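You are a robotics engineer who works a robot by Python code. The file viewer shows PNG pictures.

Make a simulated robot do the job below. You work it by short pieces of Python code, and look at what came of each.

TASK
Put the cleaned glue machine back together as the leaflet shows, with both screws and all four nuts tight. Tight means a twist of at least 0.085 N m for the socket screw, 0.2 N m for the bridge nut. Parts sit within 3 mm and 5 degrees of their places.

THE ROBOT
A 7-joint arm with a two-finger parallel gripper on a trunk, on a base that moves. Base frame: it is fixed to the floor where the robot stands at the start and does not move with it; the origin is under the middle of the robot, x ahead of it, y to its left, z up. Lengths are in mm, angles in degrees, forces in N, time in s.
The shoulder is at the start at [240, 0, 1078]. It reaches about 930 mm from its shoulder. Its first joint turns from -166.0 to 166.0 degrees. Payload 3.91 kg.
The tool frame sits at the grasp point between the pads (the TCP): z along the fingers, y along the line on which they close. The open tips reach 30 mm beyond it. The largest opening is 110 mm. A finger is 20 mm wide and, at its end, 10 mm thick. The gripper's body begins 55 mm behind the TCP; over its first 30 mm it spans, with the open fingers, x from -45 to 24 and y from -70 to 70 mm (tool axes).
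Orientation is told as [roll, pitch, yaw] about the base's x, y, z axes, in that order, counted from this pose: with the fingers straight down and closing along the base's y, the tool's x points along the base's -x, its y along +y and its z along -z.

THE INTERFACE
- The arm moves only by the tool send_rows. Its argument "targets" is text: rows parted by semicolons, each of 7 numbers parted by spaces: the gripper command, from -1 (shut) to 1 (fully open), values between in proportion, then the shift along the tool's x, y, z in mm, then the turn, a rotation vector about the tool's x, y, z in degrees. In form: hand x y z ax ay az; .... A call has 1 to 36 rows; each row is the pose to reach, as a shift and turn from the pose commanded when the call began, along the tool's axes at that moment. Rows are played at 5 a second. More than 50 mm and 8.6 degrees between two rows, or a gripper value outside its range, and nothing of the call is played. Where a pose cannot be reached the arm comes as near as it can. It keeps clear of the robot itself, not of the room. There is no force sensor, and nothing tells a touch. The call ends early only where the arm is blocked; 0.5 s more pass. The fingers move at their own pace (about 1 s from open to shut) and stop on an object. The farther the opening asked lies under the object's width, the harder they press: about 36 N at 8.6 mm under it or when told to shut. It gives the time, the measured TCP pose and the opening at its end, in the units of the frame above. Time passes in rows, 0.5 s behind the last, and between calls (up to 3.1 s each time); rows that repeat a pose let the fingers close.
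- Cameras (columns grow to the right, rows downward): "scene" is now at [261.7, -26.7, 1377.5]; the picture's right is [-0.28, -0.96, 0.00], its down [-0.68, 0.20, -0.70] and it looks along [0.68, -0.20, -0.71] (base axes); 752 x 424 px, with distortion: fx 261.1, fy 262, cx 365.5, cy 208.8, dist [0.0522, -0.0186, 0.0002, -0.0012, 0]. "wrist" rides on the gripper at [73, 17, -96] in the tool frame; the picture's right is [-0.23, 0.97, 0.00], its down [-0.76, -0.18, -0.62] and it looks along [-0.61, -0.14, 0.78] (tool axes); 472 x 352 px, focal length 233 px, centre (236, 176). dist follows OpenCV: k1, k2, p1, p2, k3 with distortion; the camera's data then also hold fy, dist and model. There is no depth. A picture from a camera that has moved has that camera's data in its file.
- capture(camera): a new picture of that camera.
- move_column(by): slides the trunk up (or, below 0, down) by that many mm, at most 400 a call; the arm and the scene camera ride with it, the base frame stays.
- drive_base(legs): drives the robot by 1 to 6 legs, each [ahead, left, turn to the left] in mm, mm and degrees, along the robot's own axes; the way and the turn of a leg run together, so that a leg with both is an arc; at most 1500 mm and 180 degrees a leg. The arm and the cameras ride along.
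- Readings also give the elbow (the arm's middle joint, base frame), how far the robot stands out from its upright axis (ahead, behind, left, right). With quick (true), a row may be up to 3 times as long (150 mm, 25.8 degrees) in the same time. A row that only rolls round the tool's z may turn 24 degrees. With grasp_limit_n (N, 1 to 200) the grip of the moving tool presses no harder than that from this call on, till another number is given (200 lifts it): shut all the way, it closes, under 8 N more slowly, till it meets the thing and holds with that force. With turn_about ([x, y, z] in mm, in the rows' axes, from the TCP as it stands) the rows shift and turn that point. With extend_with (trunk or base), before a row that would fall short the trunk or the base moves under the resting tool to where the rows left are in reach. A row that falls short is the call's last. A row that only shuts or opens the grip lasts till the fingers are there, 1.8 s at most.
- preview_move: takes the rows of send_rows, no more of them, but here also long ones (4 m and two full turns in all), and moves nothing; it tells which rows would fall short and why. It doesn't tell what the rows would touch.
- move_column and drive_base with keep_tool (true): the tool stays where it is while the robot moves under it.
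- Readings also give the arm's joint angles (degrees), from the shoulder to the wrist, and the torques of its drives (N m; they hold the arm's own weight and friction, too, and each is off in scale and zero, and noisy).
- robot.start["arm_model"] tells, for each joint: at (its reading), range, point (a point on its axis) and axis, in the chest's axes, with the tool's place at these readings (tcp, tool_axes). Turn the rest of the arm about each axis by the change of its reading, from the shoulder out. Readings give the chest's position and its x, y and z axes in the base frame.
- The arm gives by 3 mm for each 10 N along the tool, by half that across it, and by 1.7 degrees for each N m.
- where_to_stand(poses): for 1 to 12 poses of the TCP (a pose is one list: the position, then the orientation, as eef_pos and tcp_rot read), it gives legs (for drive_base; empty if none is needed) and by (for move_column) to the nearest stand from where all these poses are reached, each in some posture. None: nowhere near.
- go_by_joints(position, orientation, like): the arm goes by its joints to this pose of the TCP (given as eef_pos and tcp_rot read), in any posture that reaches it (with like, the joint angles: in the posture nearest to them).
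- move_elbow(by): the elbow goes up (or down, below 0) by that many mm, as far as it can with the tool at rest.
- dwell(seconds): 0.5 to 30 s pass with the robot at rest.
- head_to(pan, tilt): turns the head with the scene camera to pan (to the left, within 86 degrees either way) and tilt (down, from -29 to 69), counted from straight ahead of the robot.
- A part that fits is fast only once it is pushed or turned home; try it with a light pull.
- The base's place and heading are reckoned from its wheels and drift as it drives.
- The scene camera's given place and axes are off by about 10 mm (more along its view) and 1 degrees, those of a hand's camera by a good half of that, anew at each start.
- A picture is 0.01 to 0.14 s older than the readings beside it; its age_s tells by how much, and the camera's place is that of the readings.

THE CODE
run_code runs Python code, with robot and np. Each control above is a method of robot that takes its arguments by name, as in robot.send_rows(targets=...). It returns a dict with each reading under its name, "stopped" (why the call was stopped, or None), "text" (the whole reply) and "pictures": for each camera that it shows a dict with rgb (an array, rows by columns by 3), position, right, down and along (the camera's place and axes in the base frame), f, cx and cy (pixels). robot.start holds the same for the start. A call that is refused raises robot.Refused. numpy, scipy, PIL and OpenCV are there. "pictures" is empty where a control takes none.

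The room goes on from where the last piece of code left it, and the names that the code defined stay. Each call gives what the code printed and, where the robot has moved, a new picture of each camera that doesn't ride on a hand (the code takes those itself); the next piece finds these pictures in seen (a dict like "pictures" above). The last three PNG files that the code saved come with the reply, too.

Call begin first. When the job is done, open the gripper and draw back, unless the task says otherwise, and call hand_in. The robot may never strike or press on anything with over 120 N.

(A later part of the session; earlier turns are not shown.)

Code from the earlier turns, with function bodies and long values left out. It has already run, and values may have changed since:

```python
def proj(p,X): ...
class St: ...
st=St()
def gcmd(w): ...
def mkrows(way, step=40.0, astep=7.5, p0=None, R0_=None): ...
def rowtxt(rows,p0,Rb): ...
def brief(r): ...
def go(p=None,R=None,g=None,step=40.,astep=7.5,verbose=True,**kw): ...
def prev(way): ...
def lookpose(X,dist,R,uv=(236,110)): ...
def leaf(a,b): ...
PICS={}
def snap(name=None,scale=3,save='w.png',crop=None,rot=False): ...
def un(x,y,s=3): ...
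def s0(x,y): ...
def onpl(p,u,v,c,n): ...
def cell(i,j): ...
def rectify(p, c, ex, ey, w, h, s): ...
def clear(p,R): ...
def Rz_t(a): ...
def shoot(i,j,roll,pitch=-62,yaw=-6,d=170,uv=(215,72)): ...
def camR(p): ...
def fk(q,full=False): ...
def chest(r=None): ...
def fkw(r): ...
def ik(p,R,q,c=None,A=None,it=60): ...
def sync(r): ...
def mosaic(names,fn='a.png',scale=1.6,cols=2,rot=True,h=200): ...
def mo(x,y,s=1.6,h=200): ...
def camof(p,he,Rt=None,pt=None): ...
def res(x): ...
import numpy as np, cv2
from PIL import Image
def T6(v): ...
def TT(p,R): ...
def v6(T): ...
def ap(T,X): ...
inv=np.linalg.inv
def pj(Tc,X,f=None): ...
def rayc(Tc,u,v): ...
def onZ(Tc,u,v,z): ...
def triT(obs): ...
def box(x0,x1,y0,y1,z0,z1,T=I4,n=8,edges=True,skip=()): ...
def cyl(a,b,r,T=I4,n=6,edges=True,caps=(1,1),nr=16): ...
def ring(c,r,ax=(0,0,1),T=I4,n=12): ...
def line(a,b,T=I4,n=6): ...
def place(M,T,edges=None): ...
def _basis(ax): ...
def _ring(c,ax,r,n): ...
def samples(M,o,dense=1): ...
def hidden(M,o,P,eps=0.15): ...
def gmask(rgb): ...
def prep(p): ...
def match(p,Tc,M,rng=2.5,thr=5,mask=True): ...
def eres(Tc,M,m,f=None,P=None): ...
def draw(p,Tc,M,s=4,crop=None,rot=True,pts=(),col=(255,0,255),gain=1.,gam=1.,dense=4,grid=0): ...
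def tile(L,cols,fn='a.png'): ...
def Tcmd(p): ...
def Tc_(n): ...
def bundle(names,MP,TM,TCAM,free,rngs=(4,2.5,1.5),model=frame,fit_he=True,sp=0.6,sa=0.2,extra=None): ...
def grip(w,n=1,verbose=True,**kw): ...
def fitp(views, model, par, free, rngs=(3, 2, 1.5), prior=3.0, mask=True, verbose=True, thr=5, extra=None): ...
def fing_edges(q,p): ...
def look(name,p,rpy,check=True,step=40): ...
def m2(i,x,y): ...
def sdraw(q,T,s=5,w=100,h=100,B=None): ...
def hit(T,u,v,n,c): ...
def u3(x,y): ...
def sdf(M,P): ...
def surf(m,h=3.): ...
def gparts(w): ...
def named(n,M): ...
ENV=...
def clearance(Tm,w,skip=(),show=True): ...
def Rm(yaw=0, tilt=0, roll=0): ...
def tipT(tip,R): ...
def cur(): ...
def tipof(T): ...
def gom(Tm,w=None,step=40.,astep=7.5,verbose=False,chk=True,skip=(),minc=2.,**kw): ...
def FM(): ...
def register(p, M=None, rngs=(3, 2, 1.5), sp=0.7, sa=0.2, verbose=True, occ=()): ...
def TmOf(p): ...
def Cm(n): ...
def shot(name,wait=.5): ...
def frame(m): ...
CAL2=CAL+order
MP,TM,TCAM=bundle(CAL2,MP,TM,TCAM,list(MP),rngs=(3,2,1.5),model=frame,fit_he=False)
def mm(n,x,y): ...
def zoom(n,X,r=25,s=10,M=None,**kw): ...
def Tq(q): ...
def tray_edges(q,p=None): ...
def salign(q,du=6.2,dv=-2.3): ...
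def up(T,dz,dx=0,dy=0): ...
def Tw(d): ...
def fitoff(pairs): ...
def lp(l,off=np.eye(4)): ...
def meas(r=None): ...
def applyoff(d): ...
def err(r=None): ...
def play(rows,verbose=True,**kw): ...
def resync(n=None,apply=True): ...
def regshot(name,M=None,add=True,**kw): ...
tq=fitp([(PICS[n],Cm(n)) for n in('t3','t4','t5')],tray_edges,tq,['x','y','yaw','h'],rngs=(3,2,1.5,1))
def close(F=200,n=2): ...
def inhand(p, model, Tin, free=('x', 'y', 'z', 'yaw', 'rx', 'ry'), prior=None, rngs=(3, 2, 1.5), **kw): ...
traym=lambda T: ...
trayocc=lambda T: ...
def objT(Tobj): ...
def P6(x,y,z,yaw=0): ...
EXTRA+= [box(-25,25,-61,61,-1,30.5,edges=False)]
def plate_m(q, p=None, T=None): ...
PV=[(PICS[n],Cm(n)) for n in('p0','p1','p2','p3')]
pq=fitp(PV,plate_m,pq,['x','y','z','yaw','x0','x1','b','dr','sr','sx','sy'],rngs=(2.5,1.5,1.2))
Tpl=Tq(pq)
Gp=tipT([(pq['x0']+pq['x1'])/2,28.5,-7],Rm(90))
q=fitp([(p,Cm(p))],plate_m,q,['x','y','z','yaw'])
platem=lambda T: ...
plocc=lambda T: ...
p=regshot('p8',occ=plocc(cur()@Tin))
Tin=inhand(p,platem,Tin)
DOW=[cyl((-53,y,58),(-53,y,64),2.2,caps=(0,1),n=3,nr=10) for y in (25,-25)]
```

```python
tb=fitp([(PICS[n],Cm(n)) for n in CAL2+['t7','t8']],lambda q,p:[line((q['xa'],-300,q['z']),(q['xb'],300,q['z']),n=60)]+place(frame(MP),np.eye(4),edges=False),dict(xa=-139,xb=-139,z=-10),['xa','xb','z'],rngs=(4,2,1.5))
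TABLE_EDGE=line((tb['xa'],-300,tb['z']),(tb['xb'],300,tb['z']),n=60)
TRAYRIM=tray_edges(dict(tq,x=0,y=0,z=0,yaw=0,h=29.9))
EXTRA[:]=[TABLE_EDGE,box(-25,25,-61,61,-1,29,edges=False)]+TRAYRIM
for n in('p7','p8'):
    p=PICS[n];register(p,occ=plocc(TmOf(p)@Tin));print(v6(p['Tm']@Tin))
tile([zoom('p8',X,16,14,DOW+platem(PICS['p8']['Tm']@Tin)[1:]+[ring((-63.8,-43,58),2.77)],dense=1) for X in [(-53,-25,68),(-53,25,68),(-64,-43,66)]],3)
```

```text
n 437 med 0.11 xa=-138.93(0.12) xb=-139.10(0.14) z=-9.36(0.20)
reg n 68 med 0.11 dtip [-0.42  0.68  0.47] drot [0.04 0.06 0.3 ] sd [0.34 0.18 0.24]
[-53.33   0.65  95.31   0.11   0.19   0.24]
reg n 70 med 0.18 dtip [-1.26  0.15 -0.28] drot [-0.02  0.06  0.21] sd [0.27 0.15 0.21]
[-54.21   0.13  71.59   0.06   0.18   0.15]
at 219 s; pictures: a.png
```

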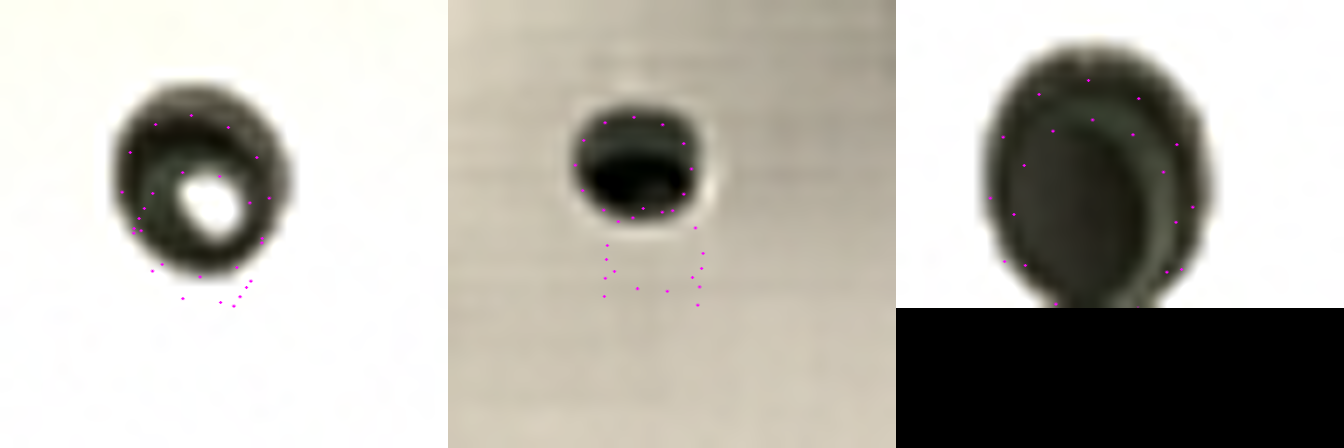

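```python
p=PICS['p8']
q=dict(pq,x=0,y=0,z=0,yaw=0,rx=0,ry=0,dr=3,sr=3.5)
q=fitp([(p,TCAM)],lambda q,p:plate_m(q,T=Tin@Tq(q)),q,['x','y','z','yaw','rx','ry','dr','sr','x0','x1','b'],rngs=(2.5,1.5,1.2),prior=dict(z=1,rx=.3,ry=.3))
Tin=Tin@Tq(q);pq.update({k:q[k] for k in('dr','sr','x0','x1','b')})
register(p,occ=plocc(TmOf(p)@Tin));print(v6(p['Tm']@Tin))
tile([zoom('p8',X,16,14,DOW+platem(PICS['p8']['Tm']@Tin)[1:]+[ring((-63.8,-43,58),2.77)],dense=1) for X in [(-53,-25,68),(-53,25,68),(-64,-43,66)]],3)
```

```text
n 98 med 0.12 x=0.42(0.06) y=0.57(0.07) z=-0.70(0.22) yaw=0.04(0.05) rx=0.12(0.20) ry=-0.08(0.24) dr=2.92(0.04) sr=3.45(0.04) x0=-28.99(0.08) x1=25.77(0.11) b=54.72(0.14)
reg n 71 med 0.18 dtip [-1.26  0.14 -0.28] drot [-0.02  0.06  0.21] sd [0.26 0.15 0.21]
[-53.79   0.69  70.89   0.18   0.1    0.19]
at 219 s; pictures: a.png
```

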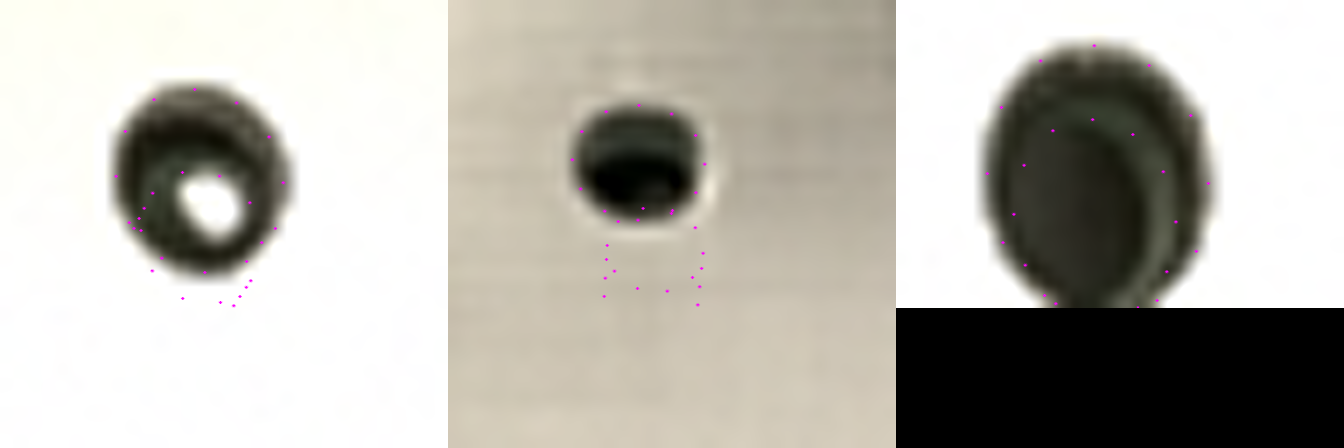

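```python
def nudge(d,yaw=0,step=3,**kw):
    T=cur();c=tipof(T);T=TT(c+np.array(d,float),np.eye(3))@T6([0,0,0,0,0,yaw])@TT(-c,np.eye(3))@T
    return gom(T,step=step,**kw)
nudge([.8,-.6,-1.5],-.1);p=regshot('p9',occ=plocc(cur()@Tin),add=False);o=v6(p['Tm']@Tin);print(o,st.last['joint torques'])
nudge([np.clip(-52.85-o[0],-.5,.5)*.7,np.clip(-o[1],-.5,.5)*.7,-3],step=1.5);p=regshot('p10',occ=plocc(cur()@Tin),add=False);o=v6(p['Tm']@Tin);print(o,st.last['joint torques']);inhand(p,platem,Tin)
tile([zoom(n,X,16,12,DOW+platem(PICS[n]['Tm']@Tin)[1:]+[ring((-63.8,-43,58),2.77)],dense=1) for n in('p9','p10') for X in [(-53,-25,66),(-53,25,66),(-64,-43,64)]],3)
```

```text
reg n 75 med 0.17 dtip [-0.65 -0.22  0.1 ] drot [-0.01  0.07 -0.05] sd [0.23 0.16 0.17]
[-52.56  -0.28  69.77   0.18   0.11  -0.17] [-0.74, 9.53, -7.84, 0.18, -0.12, 0.06, 0.01]
reg n 75 med 0.19 dtip [-0.41  0.56 -0.11] drot [ 0.03  0.1  -0.05] sd [0.24 0.15 0.17]
[-52.53   0.69  66.54   0.22   0.14  -0.18] [-0.56, 9.71, -7.98, -0.19, -0.03, -0.07, 0.07]
n 99 med 0.13 x=0.02(0.03) y=0.02(0.06) z=-0.15(0.15) yaw=-0.04(0.05) rx=0.11(0.16) ry=-0.18(0.27)
at 222 s; pictures: scene, a.png
```

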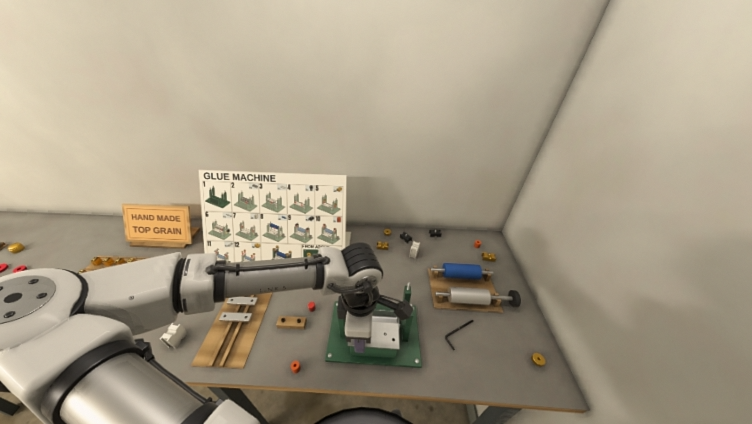

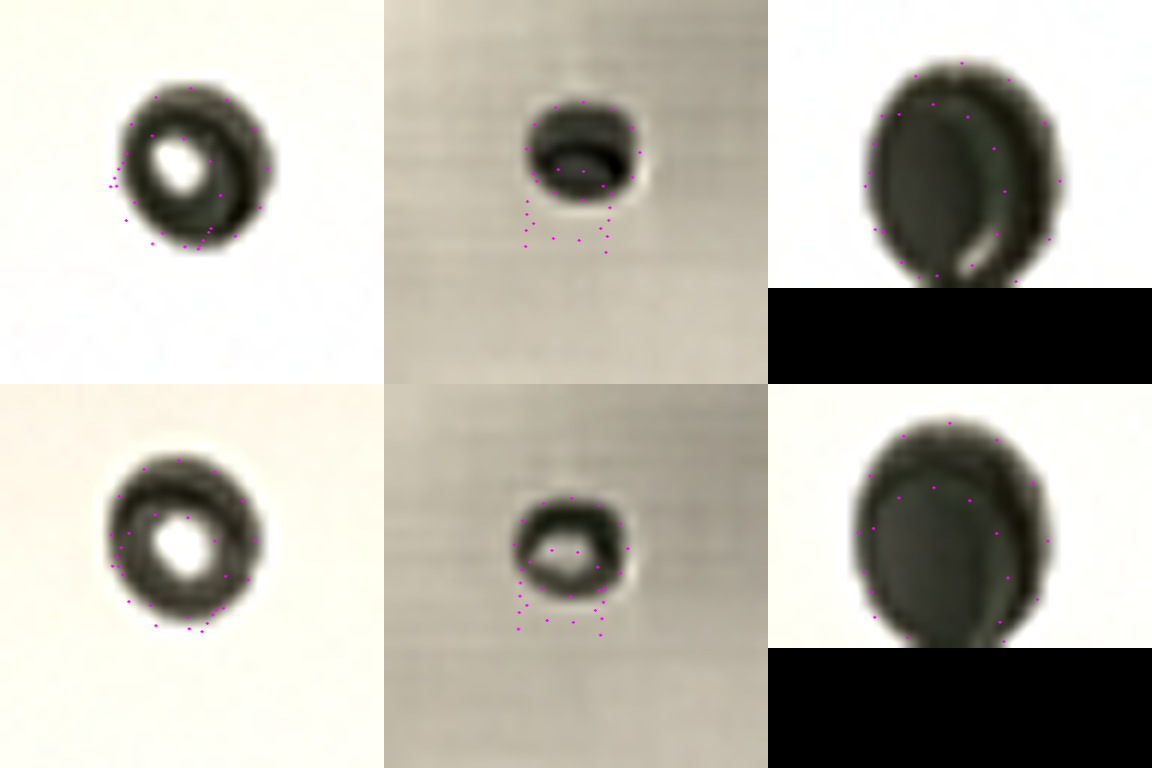

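```python
for i,dz in enumerate((-3,-2,-1.2)):
    nudge([0,-.1,dz],step=1.5);p=regshot('p1%d'%(i+1),occ=plocc(cur()@Tin),add=False,sp=1.5);o=v6(p['Tm']@inhand(p,platem,Tin,verbose=False));print(o,st.last['joint torques'])
    if o[2]-(cur()@Tin)[2,3]>1.2: break
tile([draw(p,Cm(p),None,3)],1)
```

```text
reg n 81 med 0.18 dtip [-0.43  0.67  0.71] drot [ 0.18  0.2  -0.12] sd [0.24 0.15 0.15]
[-52.57   0.69  64.26   0.44   0.05  -0.26] [-0.44, 9.42, -8.2, -0.6, 0.61, 0.31, 0.05]
reg n 84 med 0.16 dtip [-0.48  0.8   0.18] drot [ 0.    0.13 -0.11] sd [0.22 0.16 0.14]
[-52.61   0.73  61.82   0.29   0.05  -0.26] [-0.54, 9.29, -8.05, -0.92, 0.65, 0.41, 0.03]
reg n 86 med 0.14 dtip [-0.46  0.57  1.24] drot [ 0.    0.09 -0.11] sd [0.21 0.15 0.13]
[-52.61   0.38  61.73   0.26  -0.02  -0.27] [0.28, 9.05, -7.82, -0.59, 0.53, 1.01, 0.05]
at 225 s; pictures: scene, a.png
```

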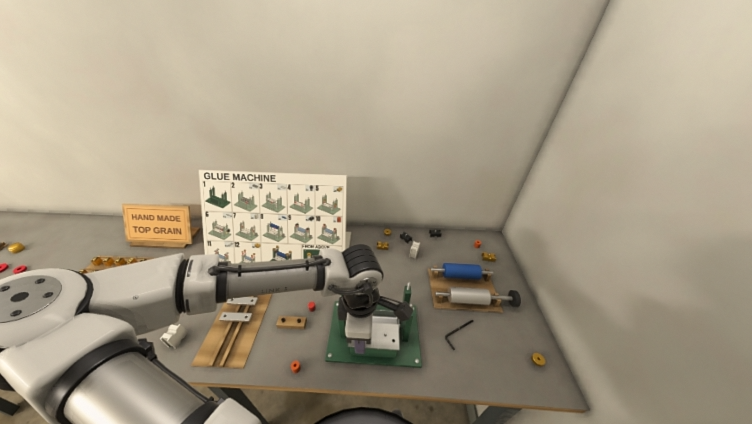

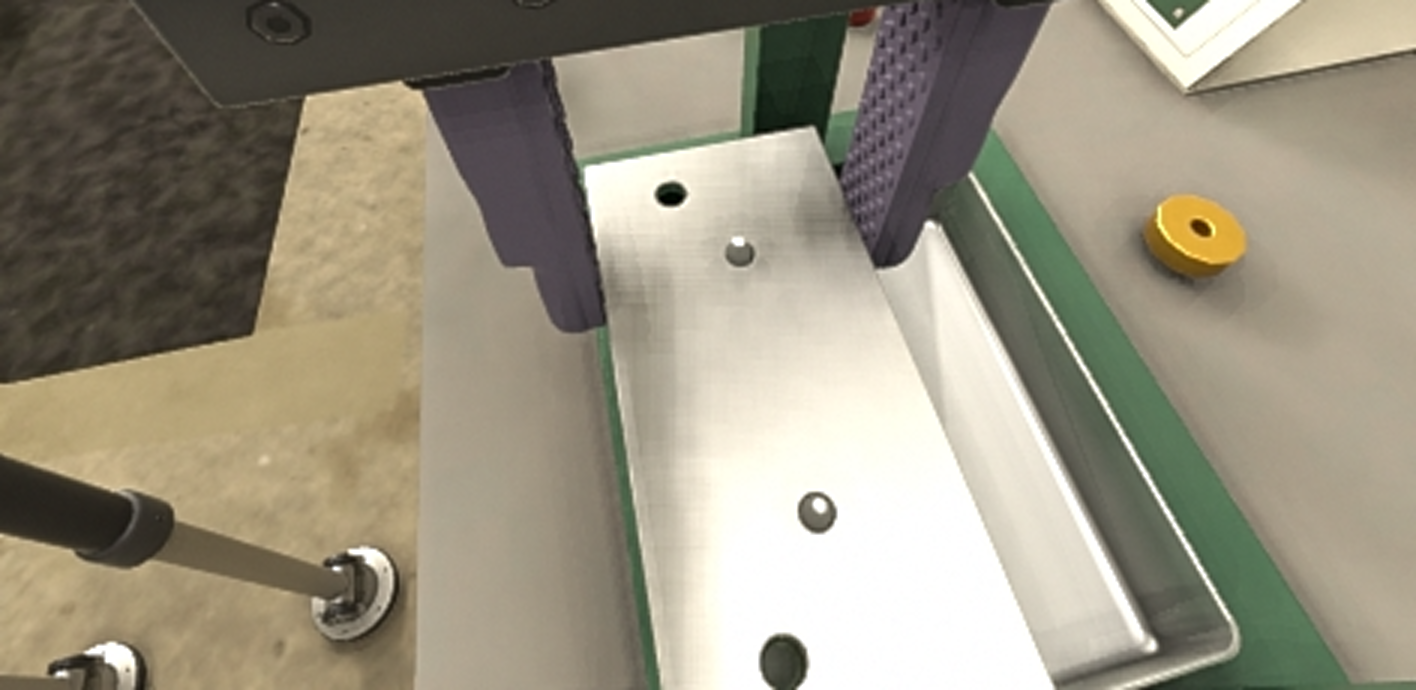

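```python
nudge([0,0,.8]);grip(66,2,grasp_limit_n=200)
gom(up(cur(),115),step=25)
gom(tipT([-45,0,165],Rm(45)),w=110);regshot('p14',occ=plocc(P6(-53,0,62)))
gom(tipT([-45,0,160],Rm(0)));regshot('p15',occ=plocc(P6(-53,0,62)))
pq2=fitp([(PICS[n],Cm(n)) for n in('p14','p15')],plate_m,dict(pq,x=-52.8,y=0,z=62,yaw=0,rx=0,ry=0,t=4),['x','y','z','yaw','rx','ry'],rngs=(2,1.5,1.2))
pq2.update(rx=0,ry=0,z=61.9)
EXTRA+=plate_m(pq2)[:1];ENV['plate']=named('plate',[box(-82,-27,-55,55,58,62)])
gom([tipT([-20,200,165],Rm(0)),tipT([-3,209,45],Rm(0))]);shot('s10')
gom(tipT([-10,209,35],Rm(0,30)));shot('s11')
gom(tipT([-3,209,40],Rm(-80)));shot('s12')
tile([zoom('p15',[-53,0,60],(60,45),8)]+[zoom(n,[-3,209,5],(60,45),8,grid=10) for n in('s10','s11','s12')],2)
```

```text
open 66.6 err [0.03 0.02 0.66]
reg n 405 med 0.19 dtip [ 0.06  0.46 -0.47] drot [-0.08 -0.17  0.13] sd [0.11 0.13 0.12]
reg n 380 med 0.20 dtip [0.25 0.37 0.27] drot [-0.28  0.05  0.24] sd [0.14 0.14 0.12]
n 278 med 0.28 x=-52.36(0.04) y=0.10(0.04) z=61.84(0.14) yaw=-0.41(0.06) rx=-0.09(0.25) ry=-0.59(0.37)
WARN tip [ -3. 209.  40.] err [ 0.71 -0.22 -2.49 -0.29  0.02  0.1 ] open 109.8 J [-88.0, 92.6, 99.5, 124.2, -87.1, -80.6, 48.6]
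at 241 s; pictures: scene, a.png
```

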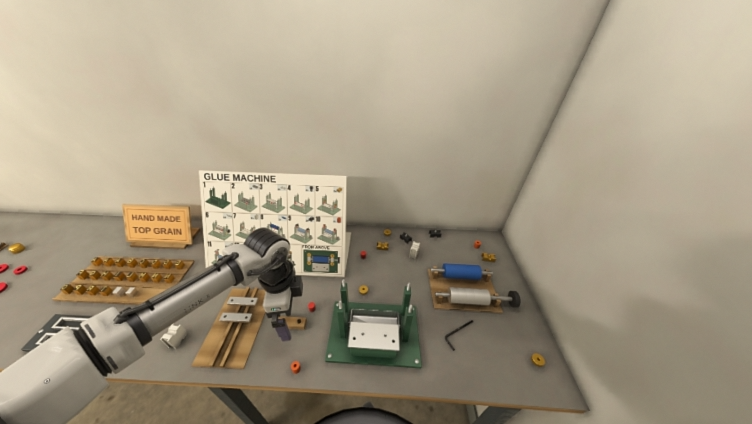

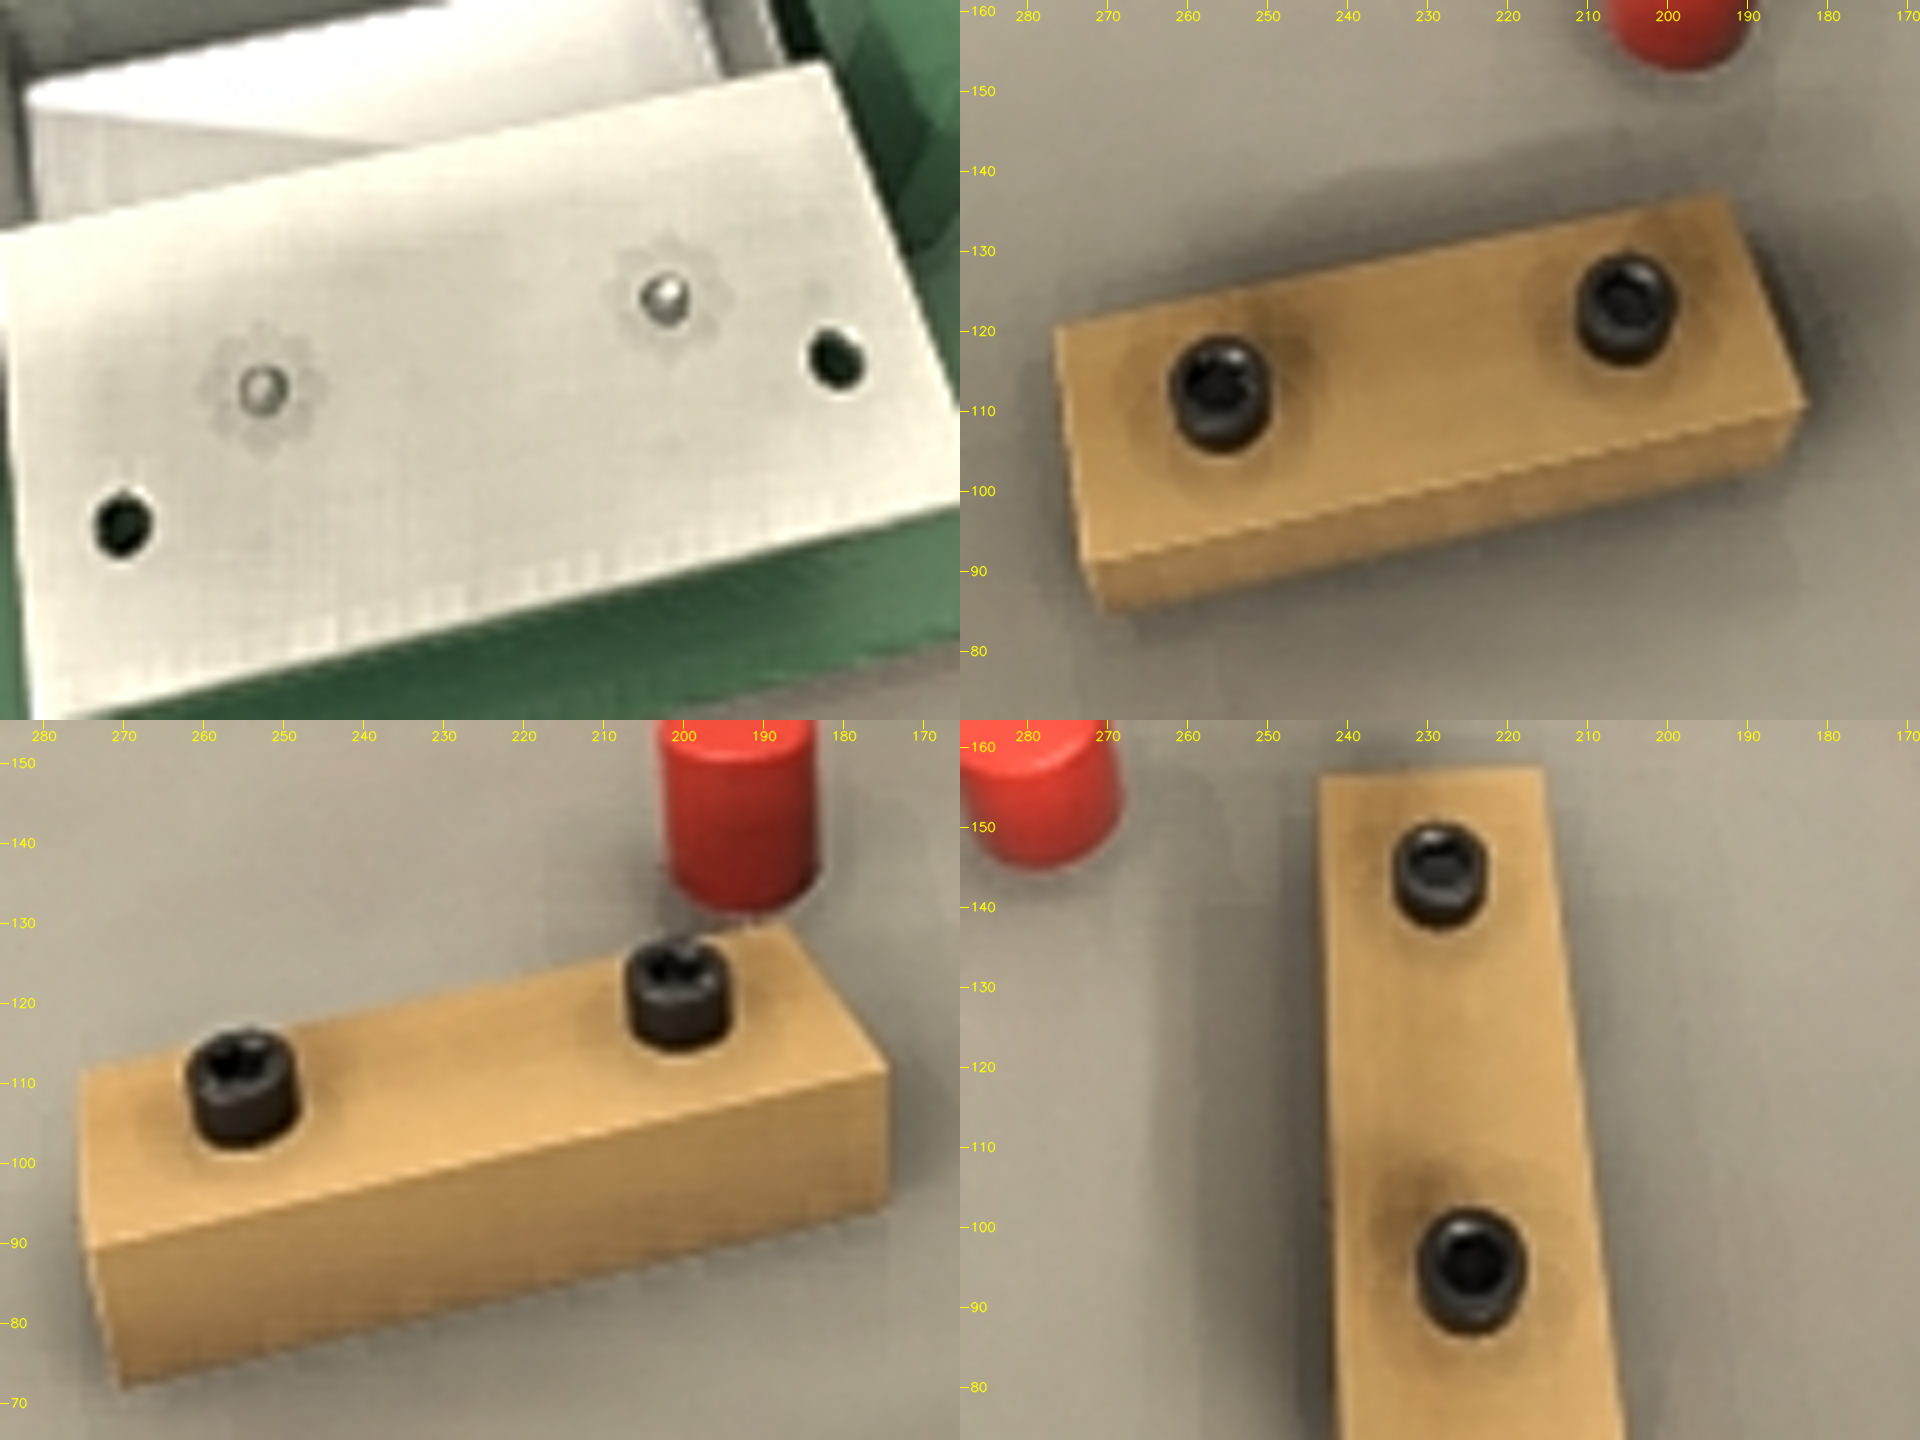

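```python
def blk_m(q,p=None):
    T=Tq(q)
    return [box(-q['a'],q['a'],-q['b'],q['b'],-16,0,T,n=12,skip=('z0',)),cyl((q['x1'],q['y1'],0),(q['x1'],q['y1'],q['h']),q['r'],T,n=2),cyl((q['x2'],q['y2'],0),(q['x2'],q['y2'],q['h']),q['r'],T,n=2)]
bq=dict(x=-3,y=209.3,z=6,yaw=0,a=11,b=35,x1=0,y1=20,x2=0,y2=-20,h=6,r=5)
bq=fitp([(PICS[n],Cm(n)) for n in('s10','s11','s12')],blk_m,bq,list(bq),rngs=(4,3,2,1.5))
tile([zoom(n,[-3,209,5],(60,45),6,blk_m(bq),dense=1) for n in('s10','s11','s12')],3)
```

```text
n 400 med 0.21 x=-4.99(0.03) y=210.07(0.03) z=6.58(0.06) yaw=0.15(0.07) a=11.91(0.03) b=34.79(0.04) x1=0.25(0.07) y1=19.76(0.06) x2=0.11(0.07) y2=-20.15(0.06) h=5.32(0.09) r=4.74(0.03)
at 241 s; pictures: none, as the robot has not moved
```

View /workdir/runs/start0/a.png

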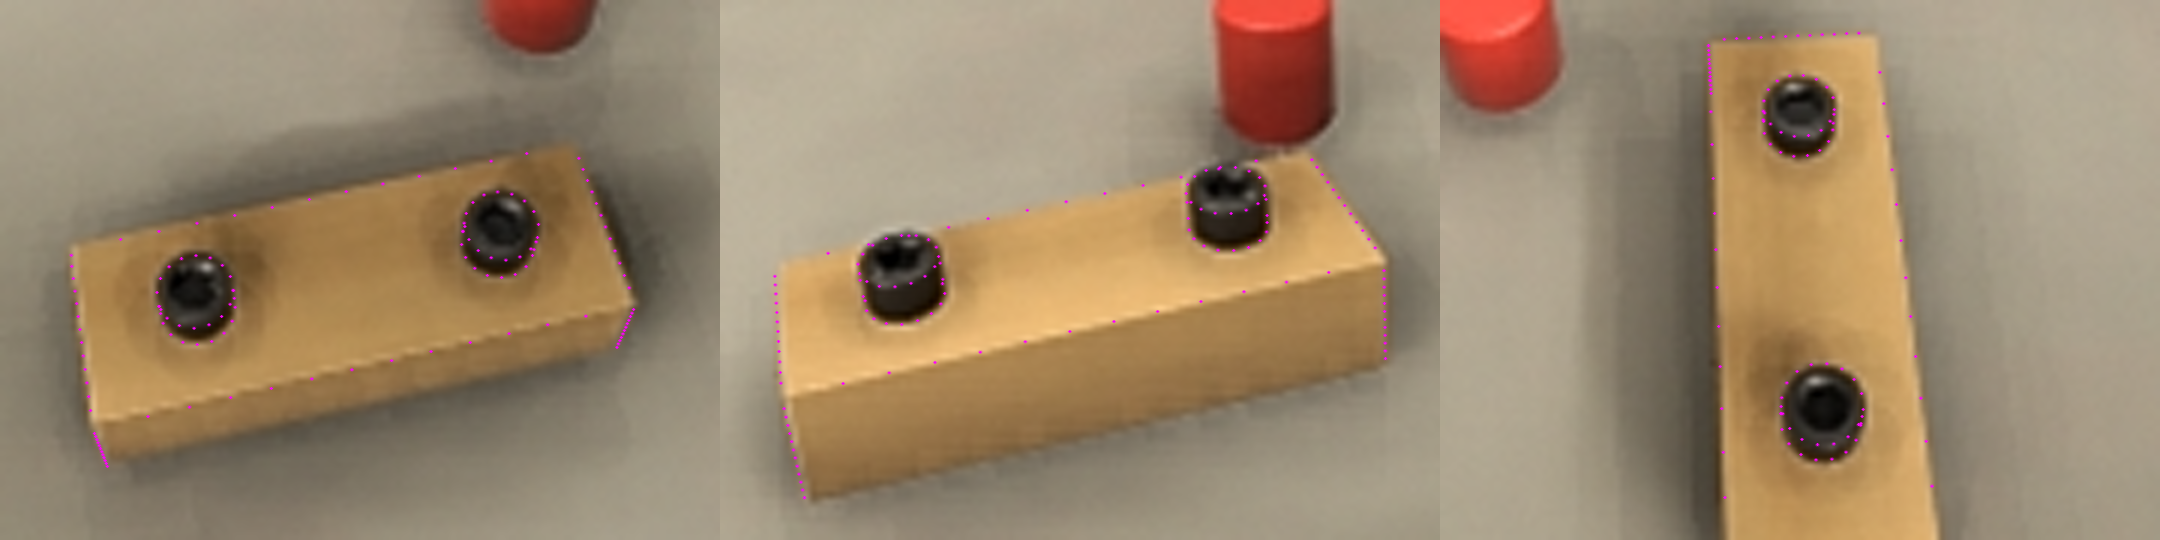

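```python
bq.update(h=5.7,r=4.85)
Tb=Tq(bq);S=ap(Tb,[bq['x2'],bq['y2'],0])
gom(tipT(S+[0,0,30],Rm(0)),w=24)
for i,dz in enumerate((5,2,0.5,-1)):
    gom(tipT(S+[0,0,dz],Rm(0)),step=6);p=shot('s2%d'%i)
    q=fitp([(p,Cm(p))],blk_m,bq,['x','y','z','yaw'],rngs=(3,2,1.5));print(dz,'tip above block',tipof(cur())[2]-q['z'],st.last['joint torques'])
nudge([0,0,2])
tile([draw(p,Cm(p),blk_m(q),6,(160,70,320,190),dense=1)],1)
```

```text
n 108 med 0.17 x=-4.38(0.08) y=210.07(0.04) z=5.99(0.17) yaw=0.54(0.14)
5 tip above block 5.590494142172114 [-0.23, 11.17, -9.49, 1.03, -0.16, -0.05, 0.02]
n 110 med 0.17 x=-4.33(0.09) y=210.11(0.04) z=5.83(0.17) yaw=0.47(0.14)
2 tip above block 2.7491164728657385 [-0.42, 10.66, -9.46, 1.12, -0.11, 0.01, 0.03]
n 109 med 0.17 x=-4.28(0.09) y=210.07(0.04) z=5.59(0.17) yaw=0.50(0.14)
0.5 tip above block 1.4854102215902394 [-0.46, 10.79, -9.32, 1.22, -0.11, 0.01, 0.06]
n 108 med 0.19 x=-4.29(0.09) y=210.05(0.04) z=5.46(0.17) yaw=0.50(0.15)
-1 tip above block 0.11712193512882596 [-0.39, 10.51, -8.41, 0.92, -0.14, 0.11, 0.04]
at 248 s; pictures: scene, a.png
```

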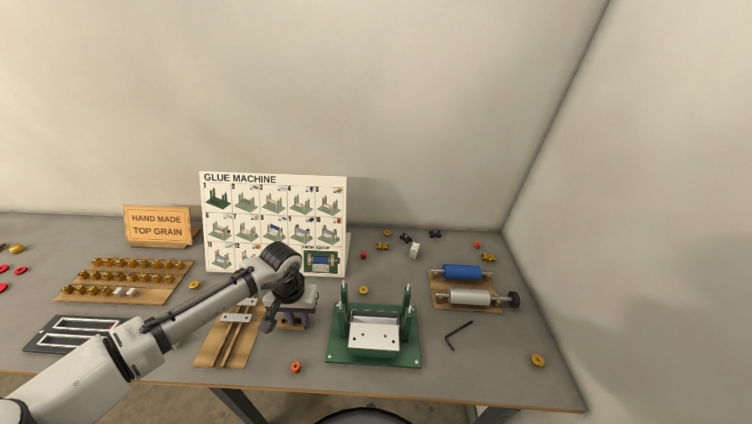

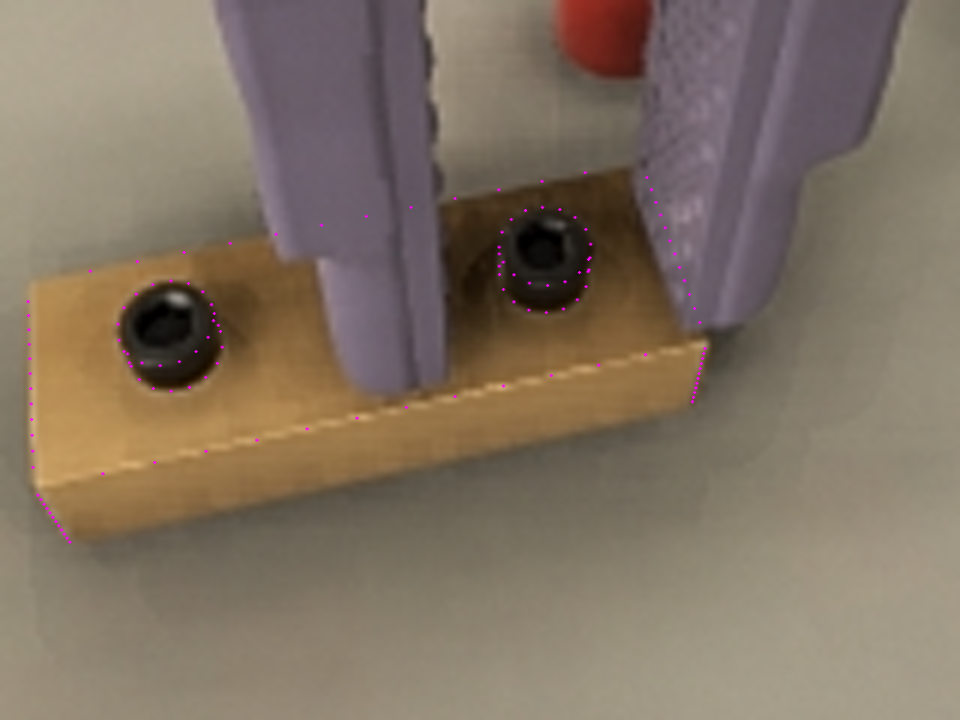

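```python
S=ap(Tq(q),[bq['x2'],bq['y2'],0])
gom(tipT(S+[0,0,.9],Rm(0)),step=3);p=shot('s24');q=fitp([(p,Cm(p))],blk_m,q,['x','y','z','yaw'],rngs=(2,1.5));S=ap(Tq(q),[bq['x2'],bq['y2'],0]);print(tipof(cur())-S)
close(200,3)
Tin=inv(cur())@P6(*S)
gom(up(cur(),25),step=4);p=shot('s25');print(st.last['opening'])
def screwm(T,L=10): return [cyl((0,0,0),(0,0,5.8),4.9,T,n=2),cyl((0,0,-L),(0,0,0),3,T,n=6,caps=(1,0))]
tile([draw(p,TCAM,None,10,(190,90,270,170),gam=.7),draw(p,TCAM,screwm(Tin),10,(190,90,270,170),dense=1,gam=.7)],2)
```

```text
n 105 med 0.16 x=-4.44(0.09) y=210.02(0.04) z=6.21(0.17) yaw=0.46(0.15)
[0.17 0.03 0.15]
closed 8.4 err [-0.44  0.94 -1.33 -0.18 -0.04 -0.2 ]
8.4
at 253 s; pictures: scene, a.png
```

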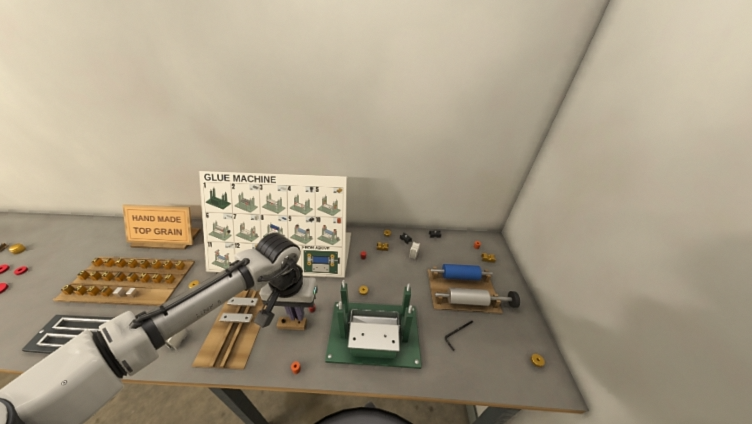

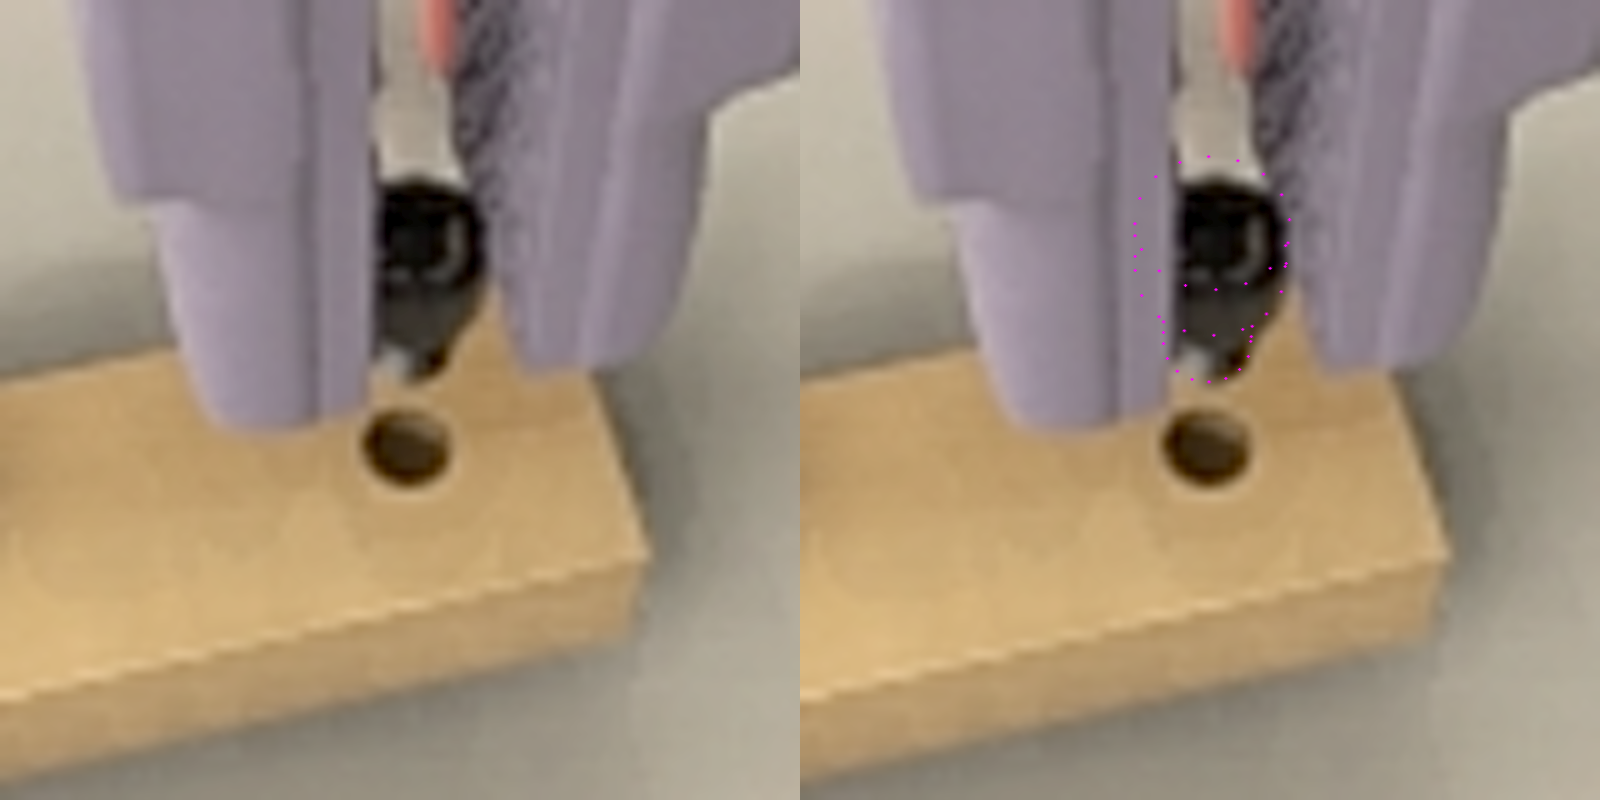

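```python
tile([draw(PICS[n],TCAM,M_,12,(200,110,250,165),dense=1,gam=.55) for n in('s24','s25') for M_ in (None,screwm(Tin))],4,'b.png')
Image.open('b.png').resize((2000,550)).save('b.png')
```

```text
at 253 s; pictures: b.png
```

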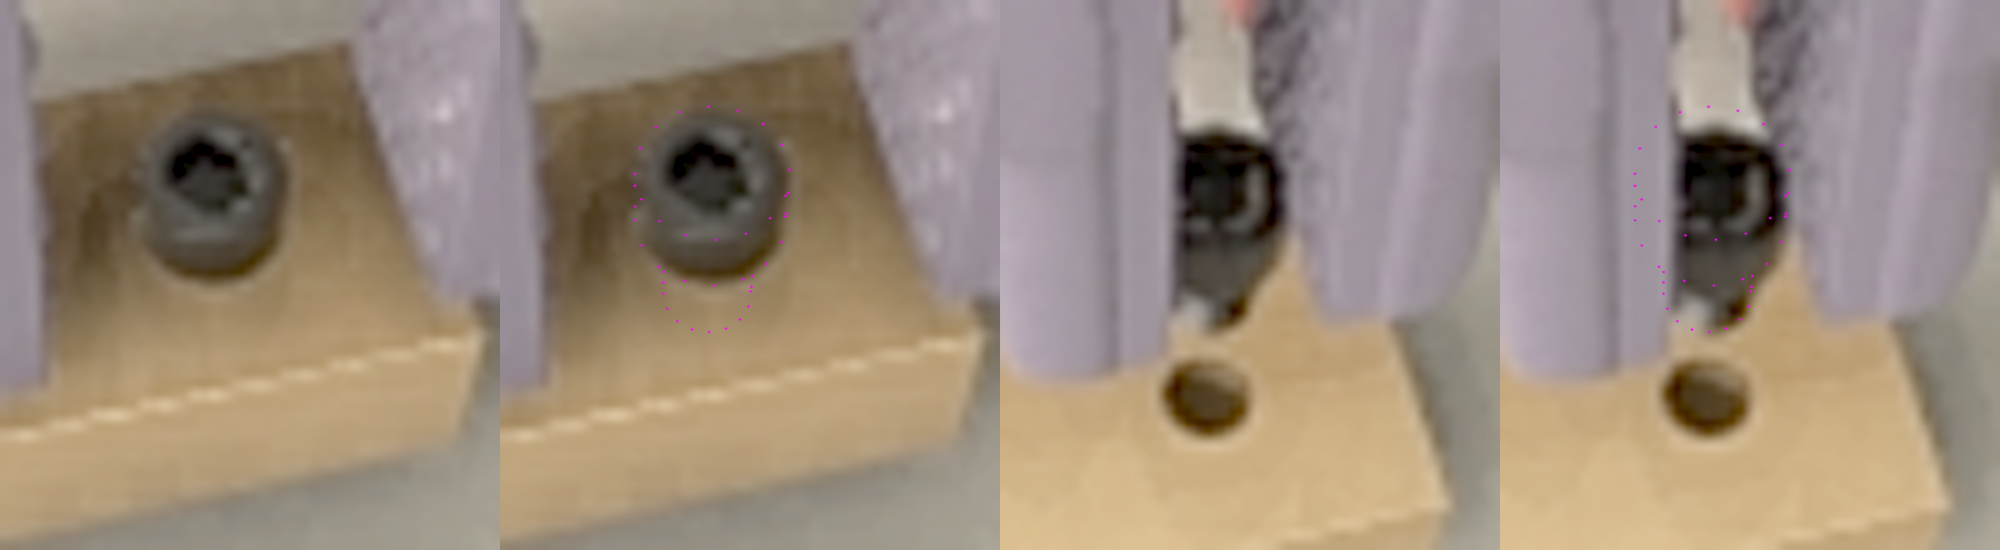

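```python
Tin=T6([0.5,0,0.4,0,0,0])@Tin;print(Tin[:3,3])
HOLE={'R':np.array([-63.8,-43.]),'L':np.array([-63.8,43.])}
def scrT(h,z,yaw): 
    R=Rm(yaw);return TT(np.r_[h,z]-R@Tin[:3,3],R)
gom([up(cur(),135),scrT(HOLE['R'],165,85)])
gom(scrT(HOLE['R'],85,85),step=25);p=regshot('s26');print(ap(p['Tm'],Tin[:3,3]))
gom(scrT(HOLE['R'],76,85),step=8);p=regshot('s27');print(ap(p['Tm'],Tin[:3,3]))
HR=[ring((*HOLE['R'],62),3.5,n=16),ring((*HOLE['L'],62),3.5,n=16)]
tile([draw(PICS[n],Cm(n),HR+screwm(PICS[n]['Tm']@Tin),10,(190,90,270,170),dense=1,gam=.7) for n in('s26','s27')],2)
tile([draw(p,Cm(p),FM(),3,dense=1)],1,'b.png');print(brief(st.last))
```

```text
[ 0.67 -0.03 30.55]
reg n 345 med 0.24 dtip [0.54 1.18 0.35] drot [-0.02  0.24  0.04] sd [0.06 0.07 0.09]
[-63.27 -41.82  85.35]
reg n 343 med 0.20 dtip [0.53 0.67 0.19] drot [0.05 0.27 0.12] sd [0.06 0.07 0.08]
[-63.27 -42.33  76.19]
t=260 pos=[734.7, -157.0, 917.6] rot=[0.2, 0.1, 80.2] open=8.4 J=[-56.9, 105.1, 98.2, 145.2, -92.4, -73.1, -167.1] stopped=None
at 260 s; pictures: scene, a.png, b.png
```

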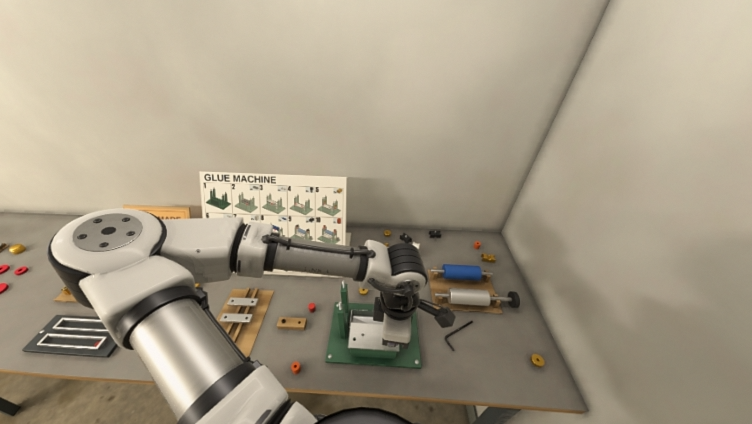

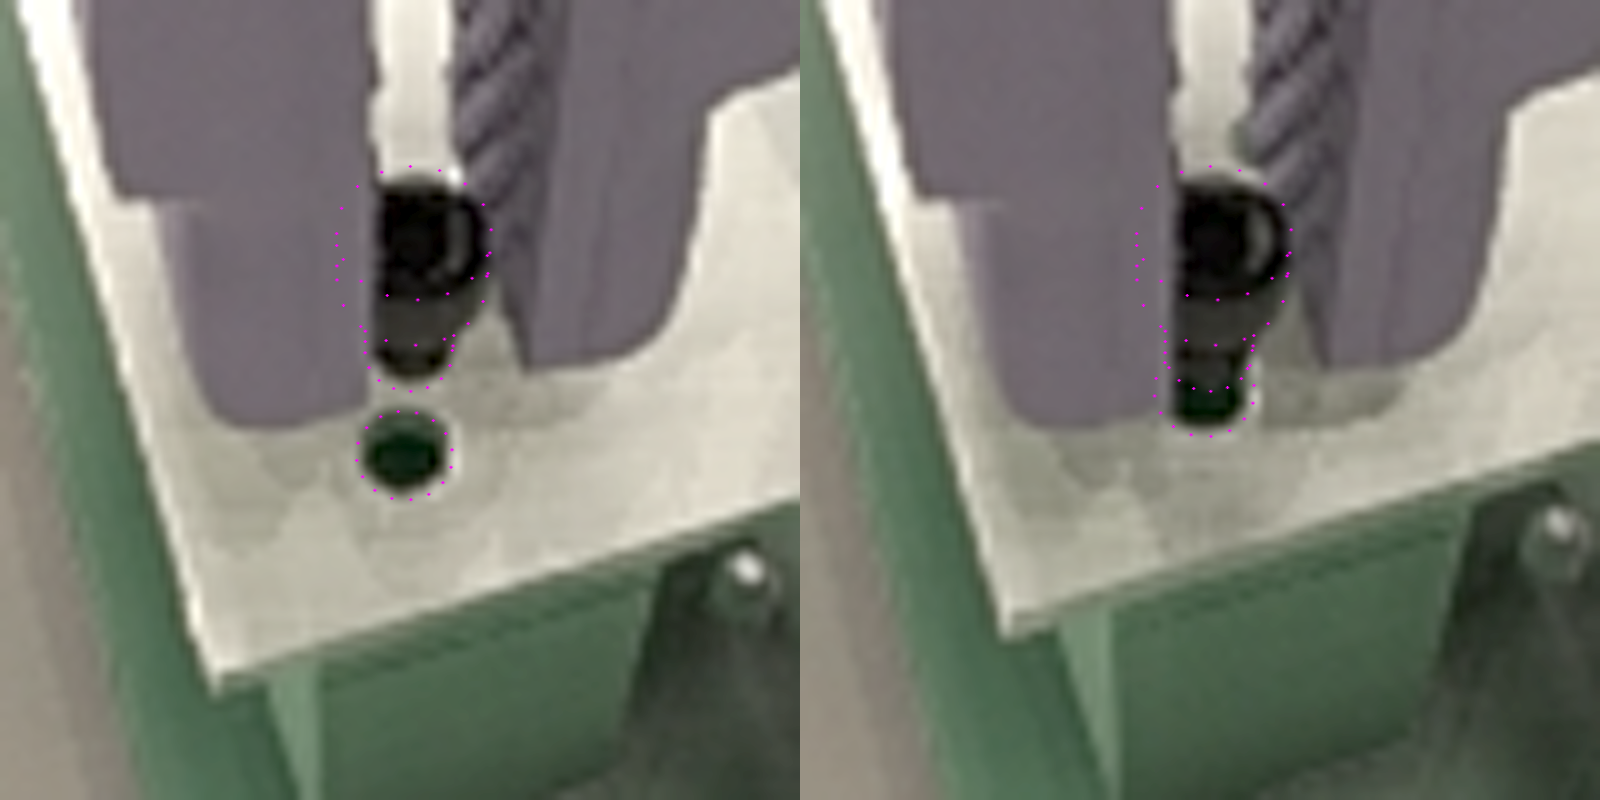

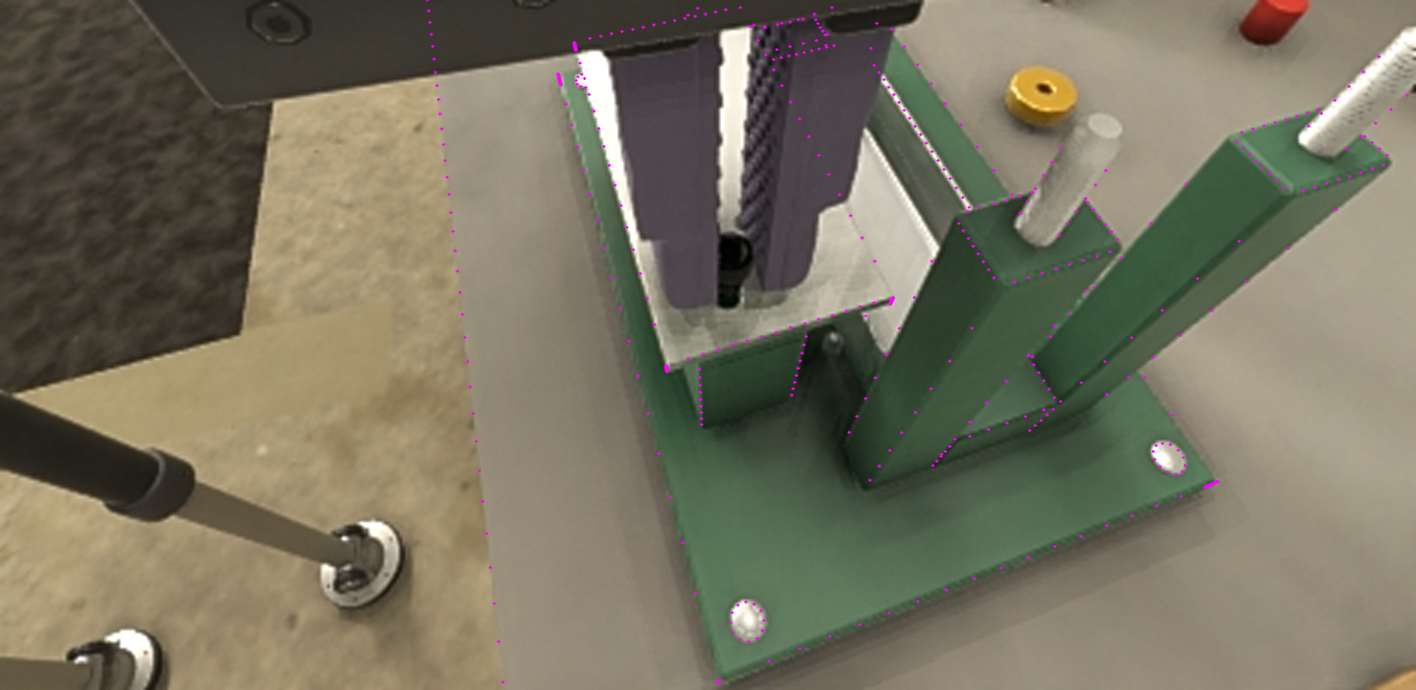

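```python
def stepin(h,dz,name='tmp',gain=.7,lim=.6,pt=None,**kw):
    global lastpos
    d=np.clip((np.array(h)-lastpos[:2])*gain,-lim,lim)
    nudge([d[0],d[1],dz],step=2,minc=.1);p=regshot(name,add=False,verbose=False,sp=1.5,**kw);c=Tin[:3,3] if pt is None else pt
    lastpos=ap(p['Tm'],c);print('act',lastpos,'cmd',ap(cur(),c),'tq',st.last['joint torques']);return p
lastpos=ap(p['Tm'],Tin[:3,3]);L=[]
for i,dz in enumerate((-4,-2.5,-2,-1.5,-1.5,-1.2)):
    p=stepin(HOLE['R'],dz,'s3%d'%i);L.append(draw(p,Cm(p),None,10,(200,105,255,160),gam=.7))
    if lastpos[2]-ap(cur(),Tin[:3,3])[2]>1.3: break
tile(L,3)
```

```text
act [-63.45 -43.09  71.76] cmd [-64.17 -43.47  72.  ] tq [-0.44, 8.97, -7.19, -0.33, -0.1, 0.0, 0.08]
act [-63.35 -42.96  69.35] cmd [-64.42 -43.41  69.5 ] tq [-0.54, 9.2, -7.11, -0.41, -0.16, 0.02, 0.07]
act [-64.36 -42.84  67.91] cmd [-64.73 -43.43  67.5 ] tq [-0.59, 9.02, -7.05, -0.38, -0.1, 0.03, 0.05]
act [-63.4  -42.35  65.32] cmd [-64.34 -43.55  66.  ] tq [-0.12, 9.17, -8.36, 0.13, -0.22, 0.64, 0.04]
act [-63.37 -42.24  65.23] cmd [-64.62 -44.    64.5 ] tq [0.17, 8.23, -6.61, 1.44, -0.63, 1.12, 0.01]
act [-63.72 -42.7   64.45] cmd [-64.92 -44.53  63.3 ] tq [1.86, 7.74, -6.56, 1.35, -0.69, 2.0, 0.01]
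at 266 s; pictures: scene, a.png
```

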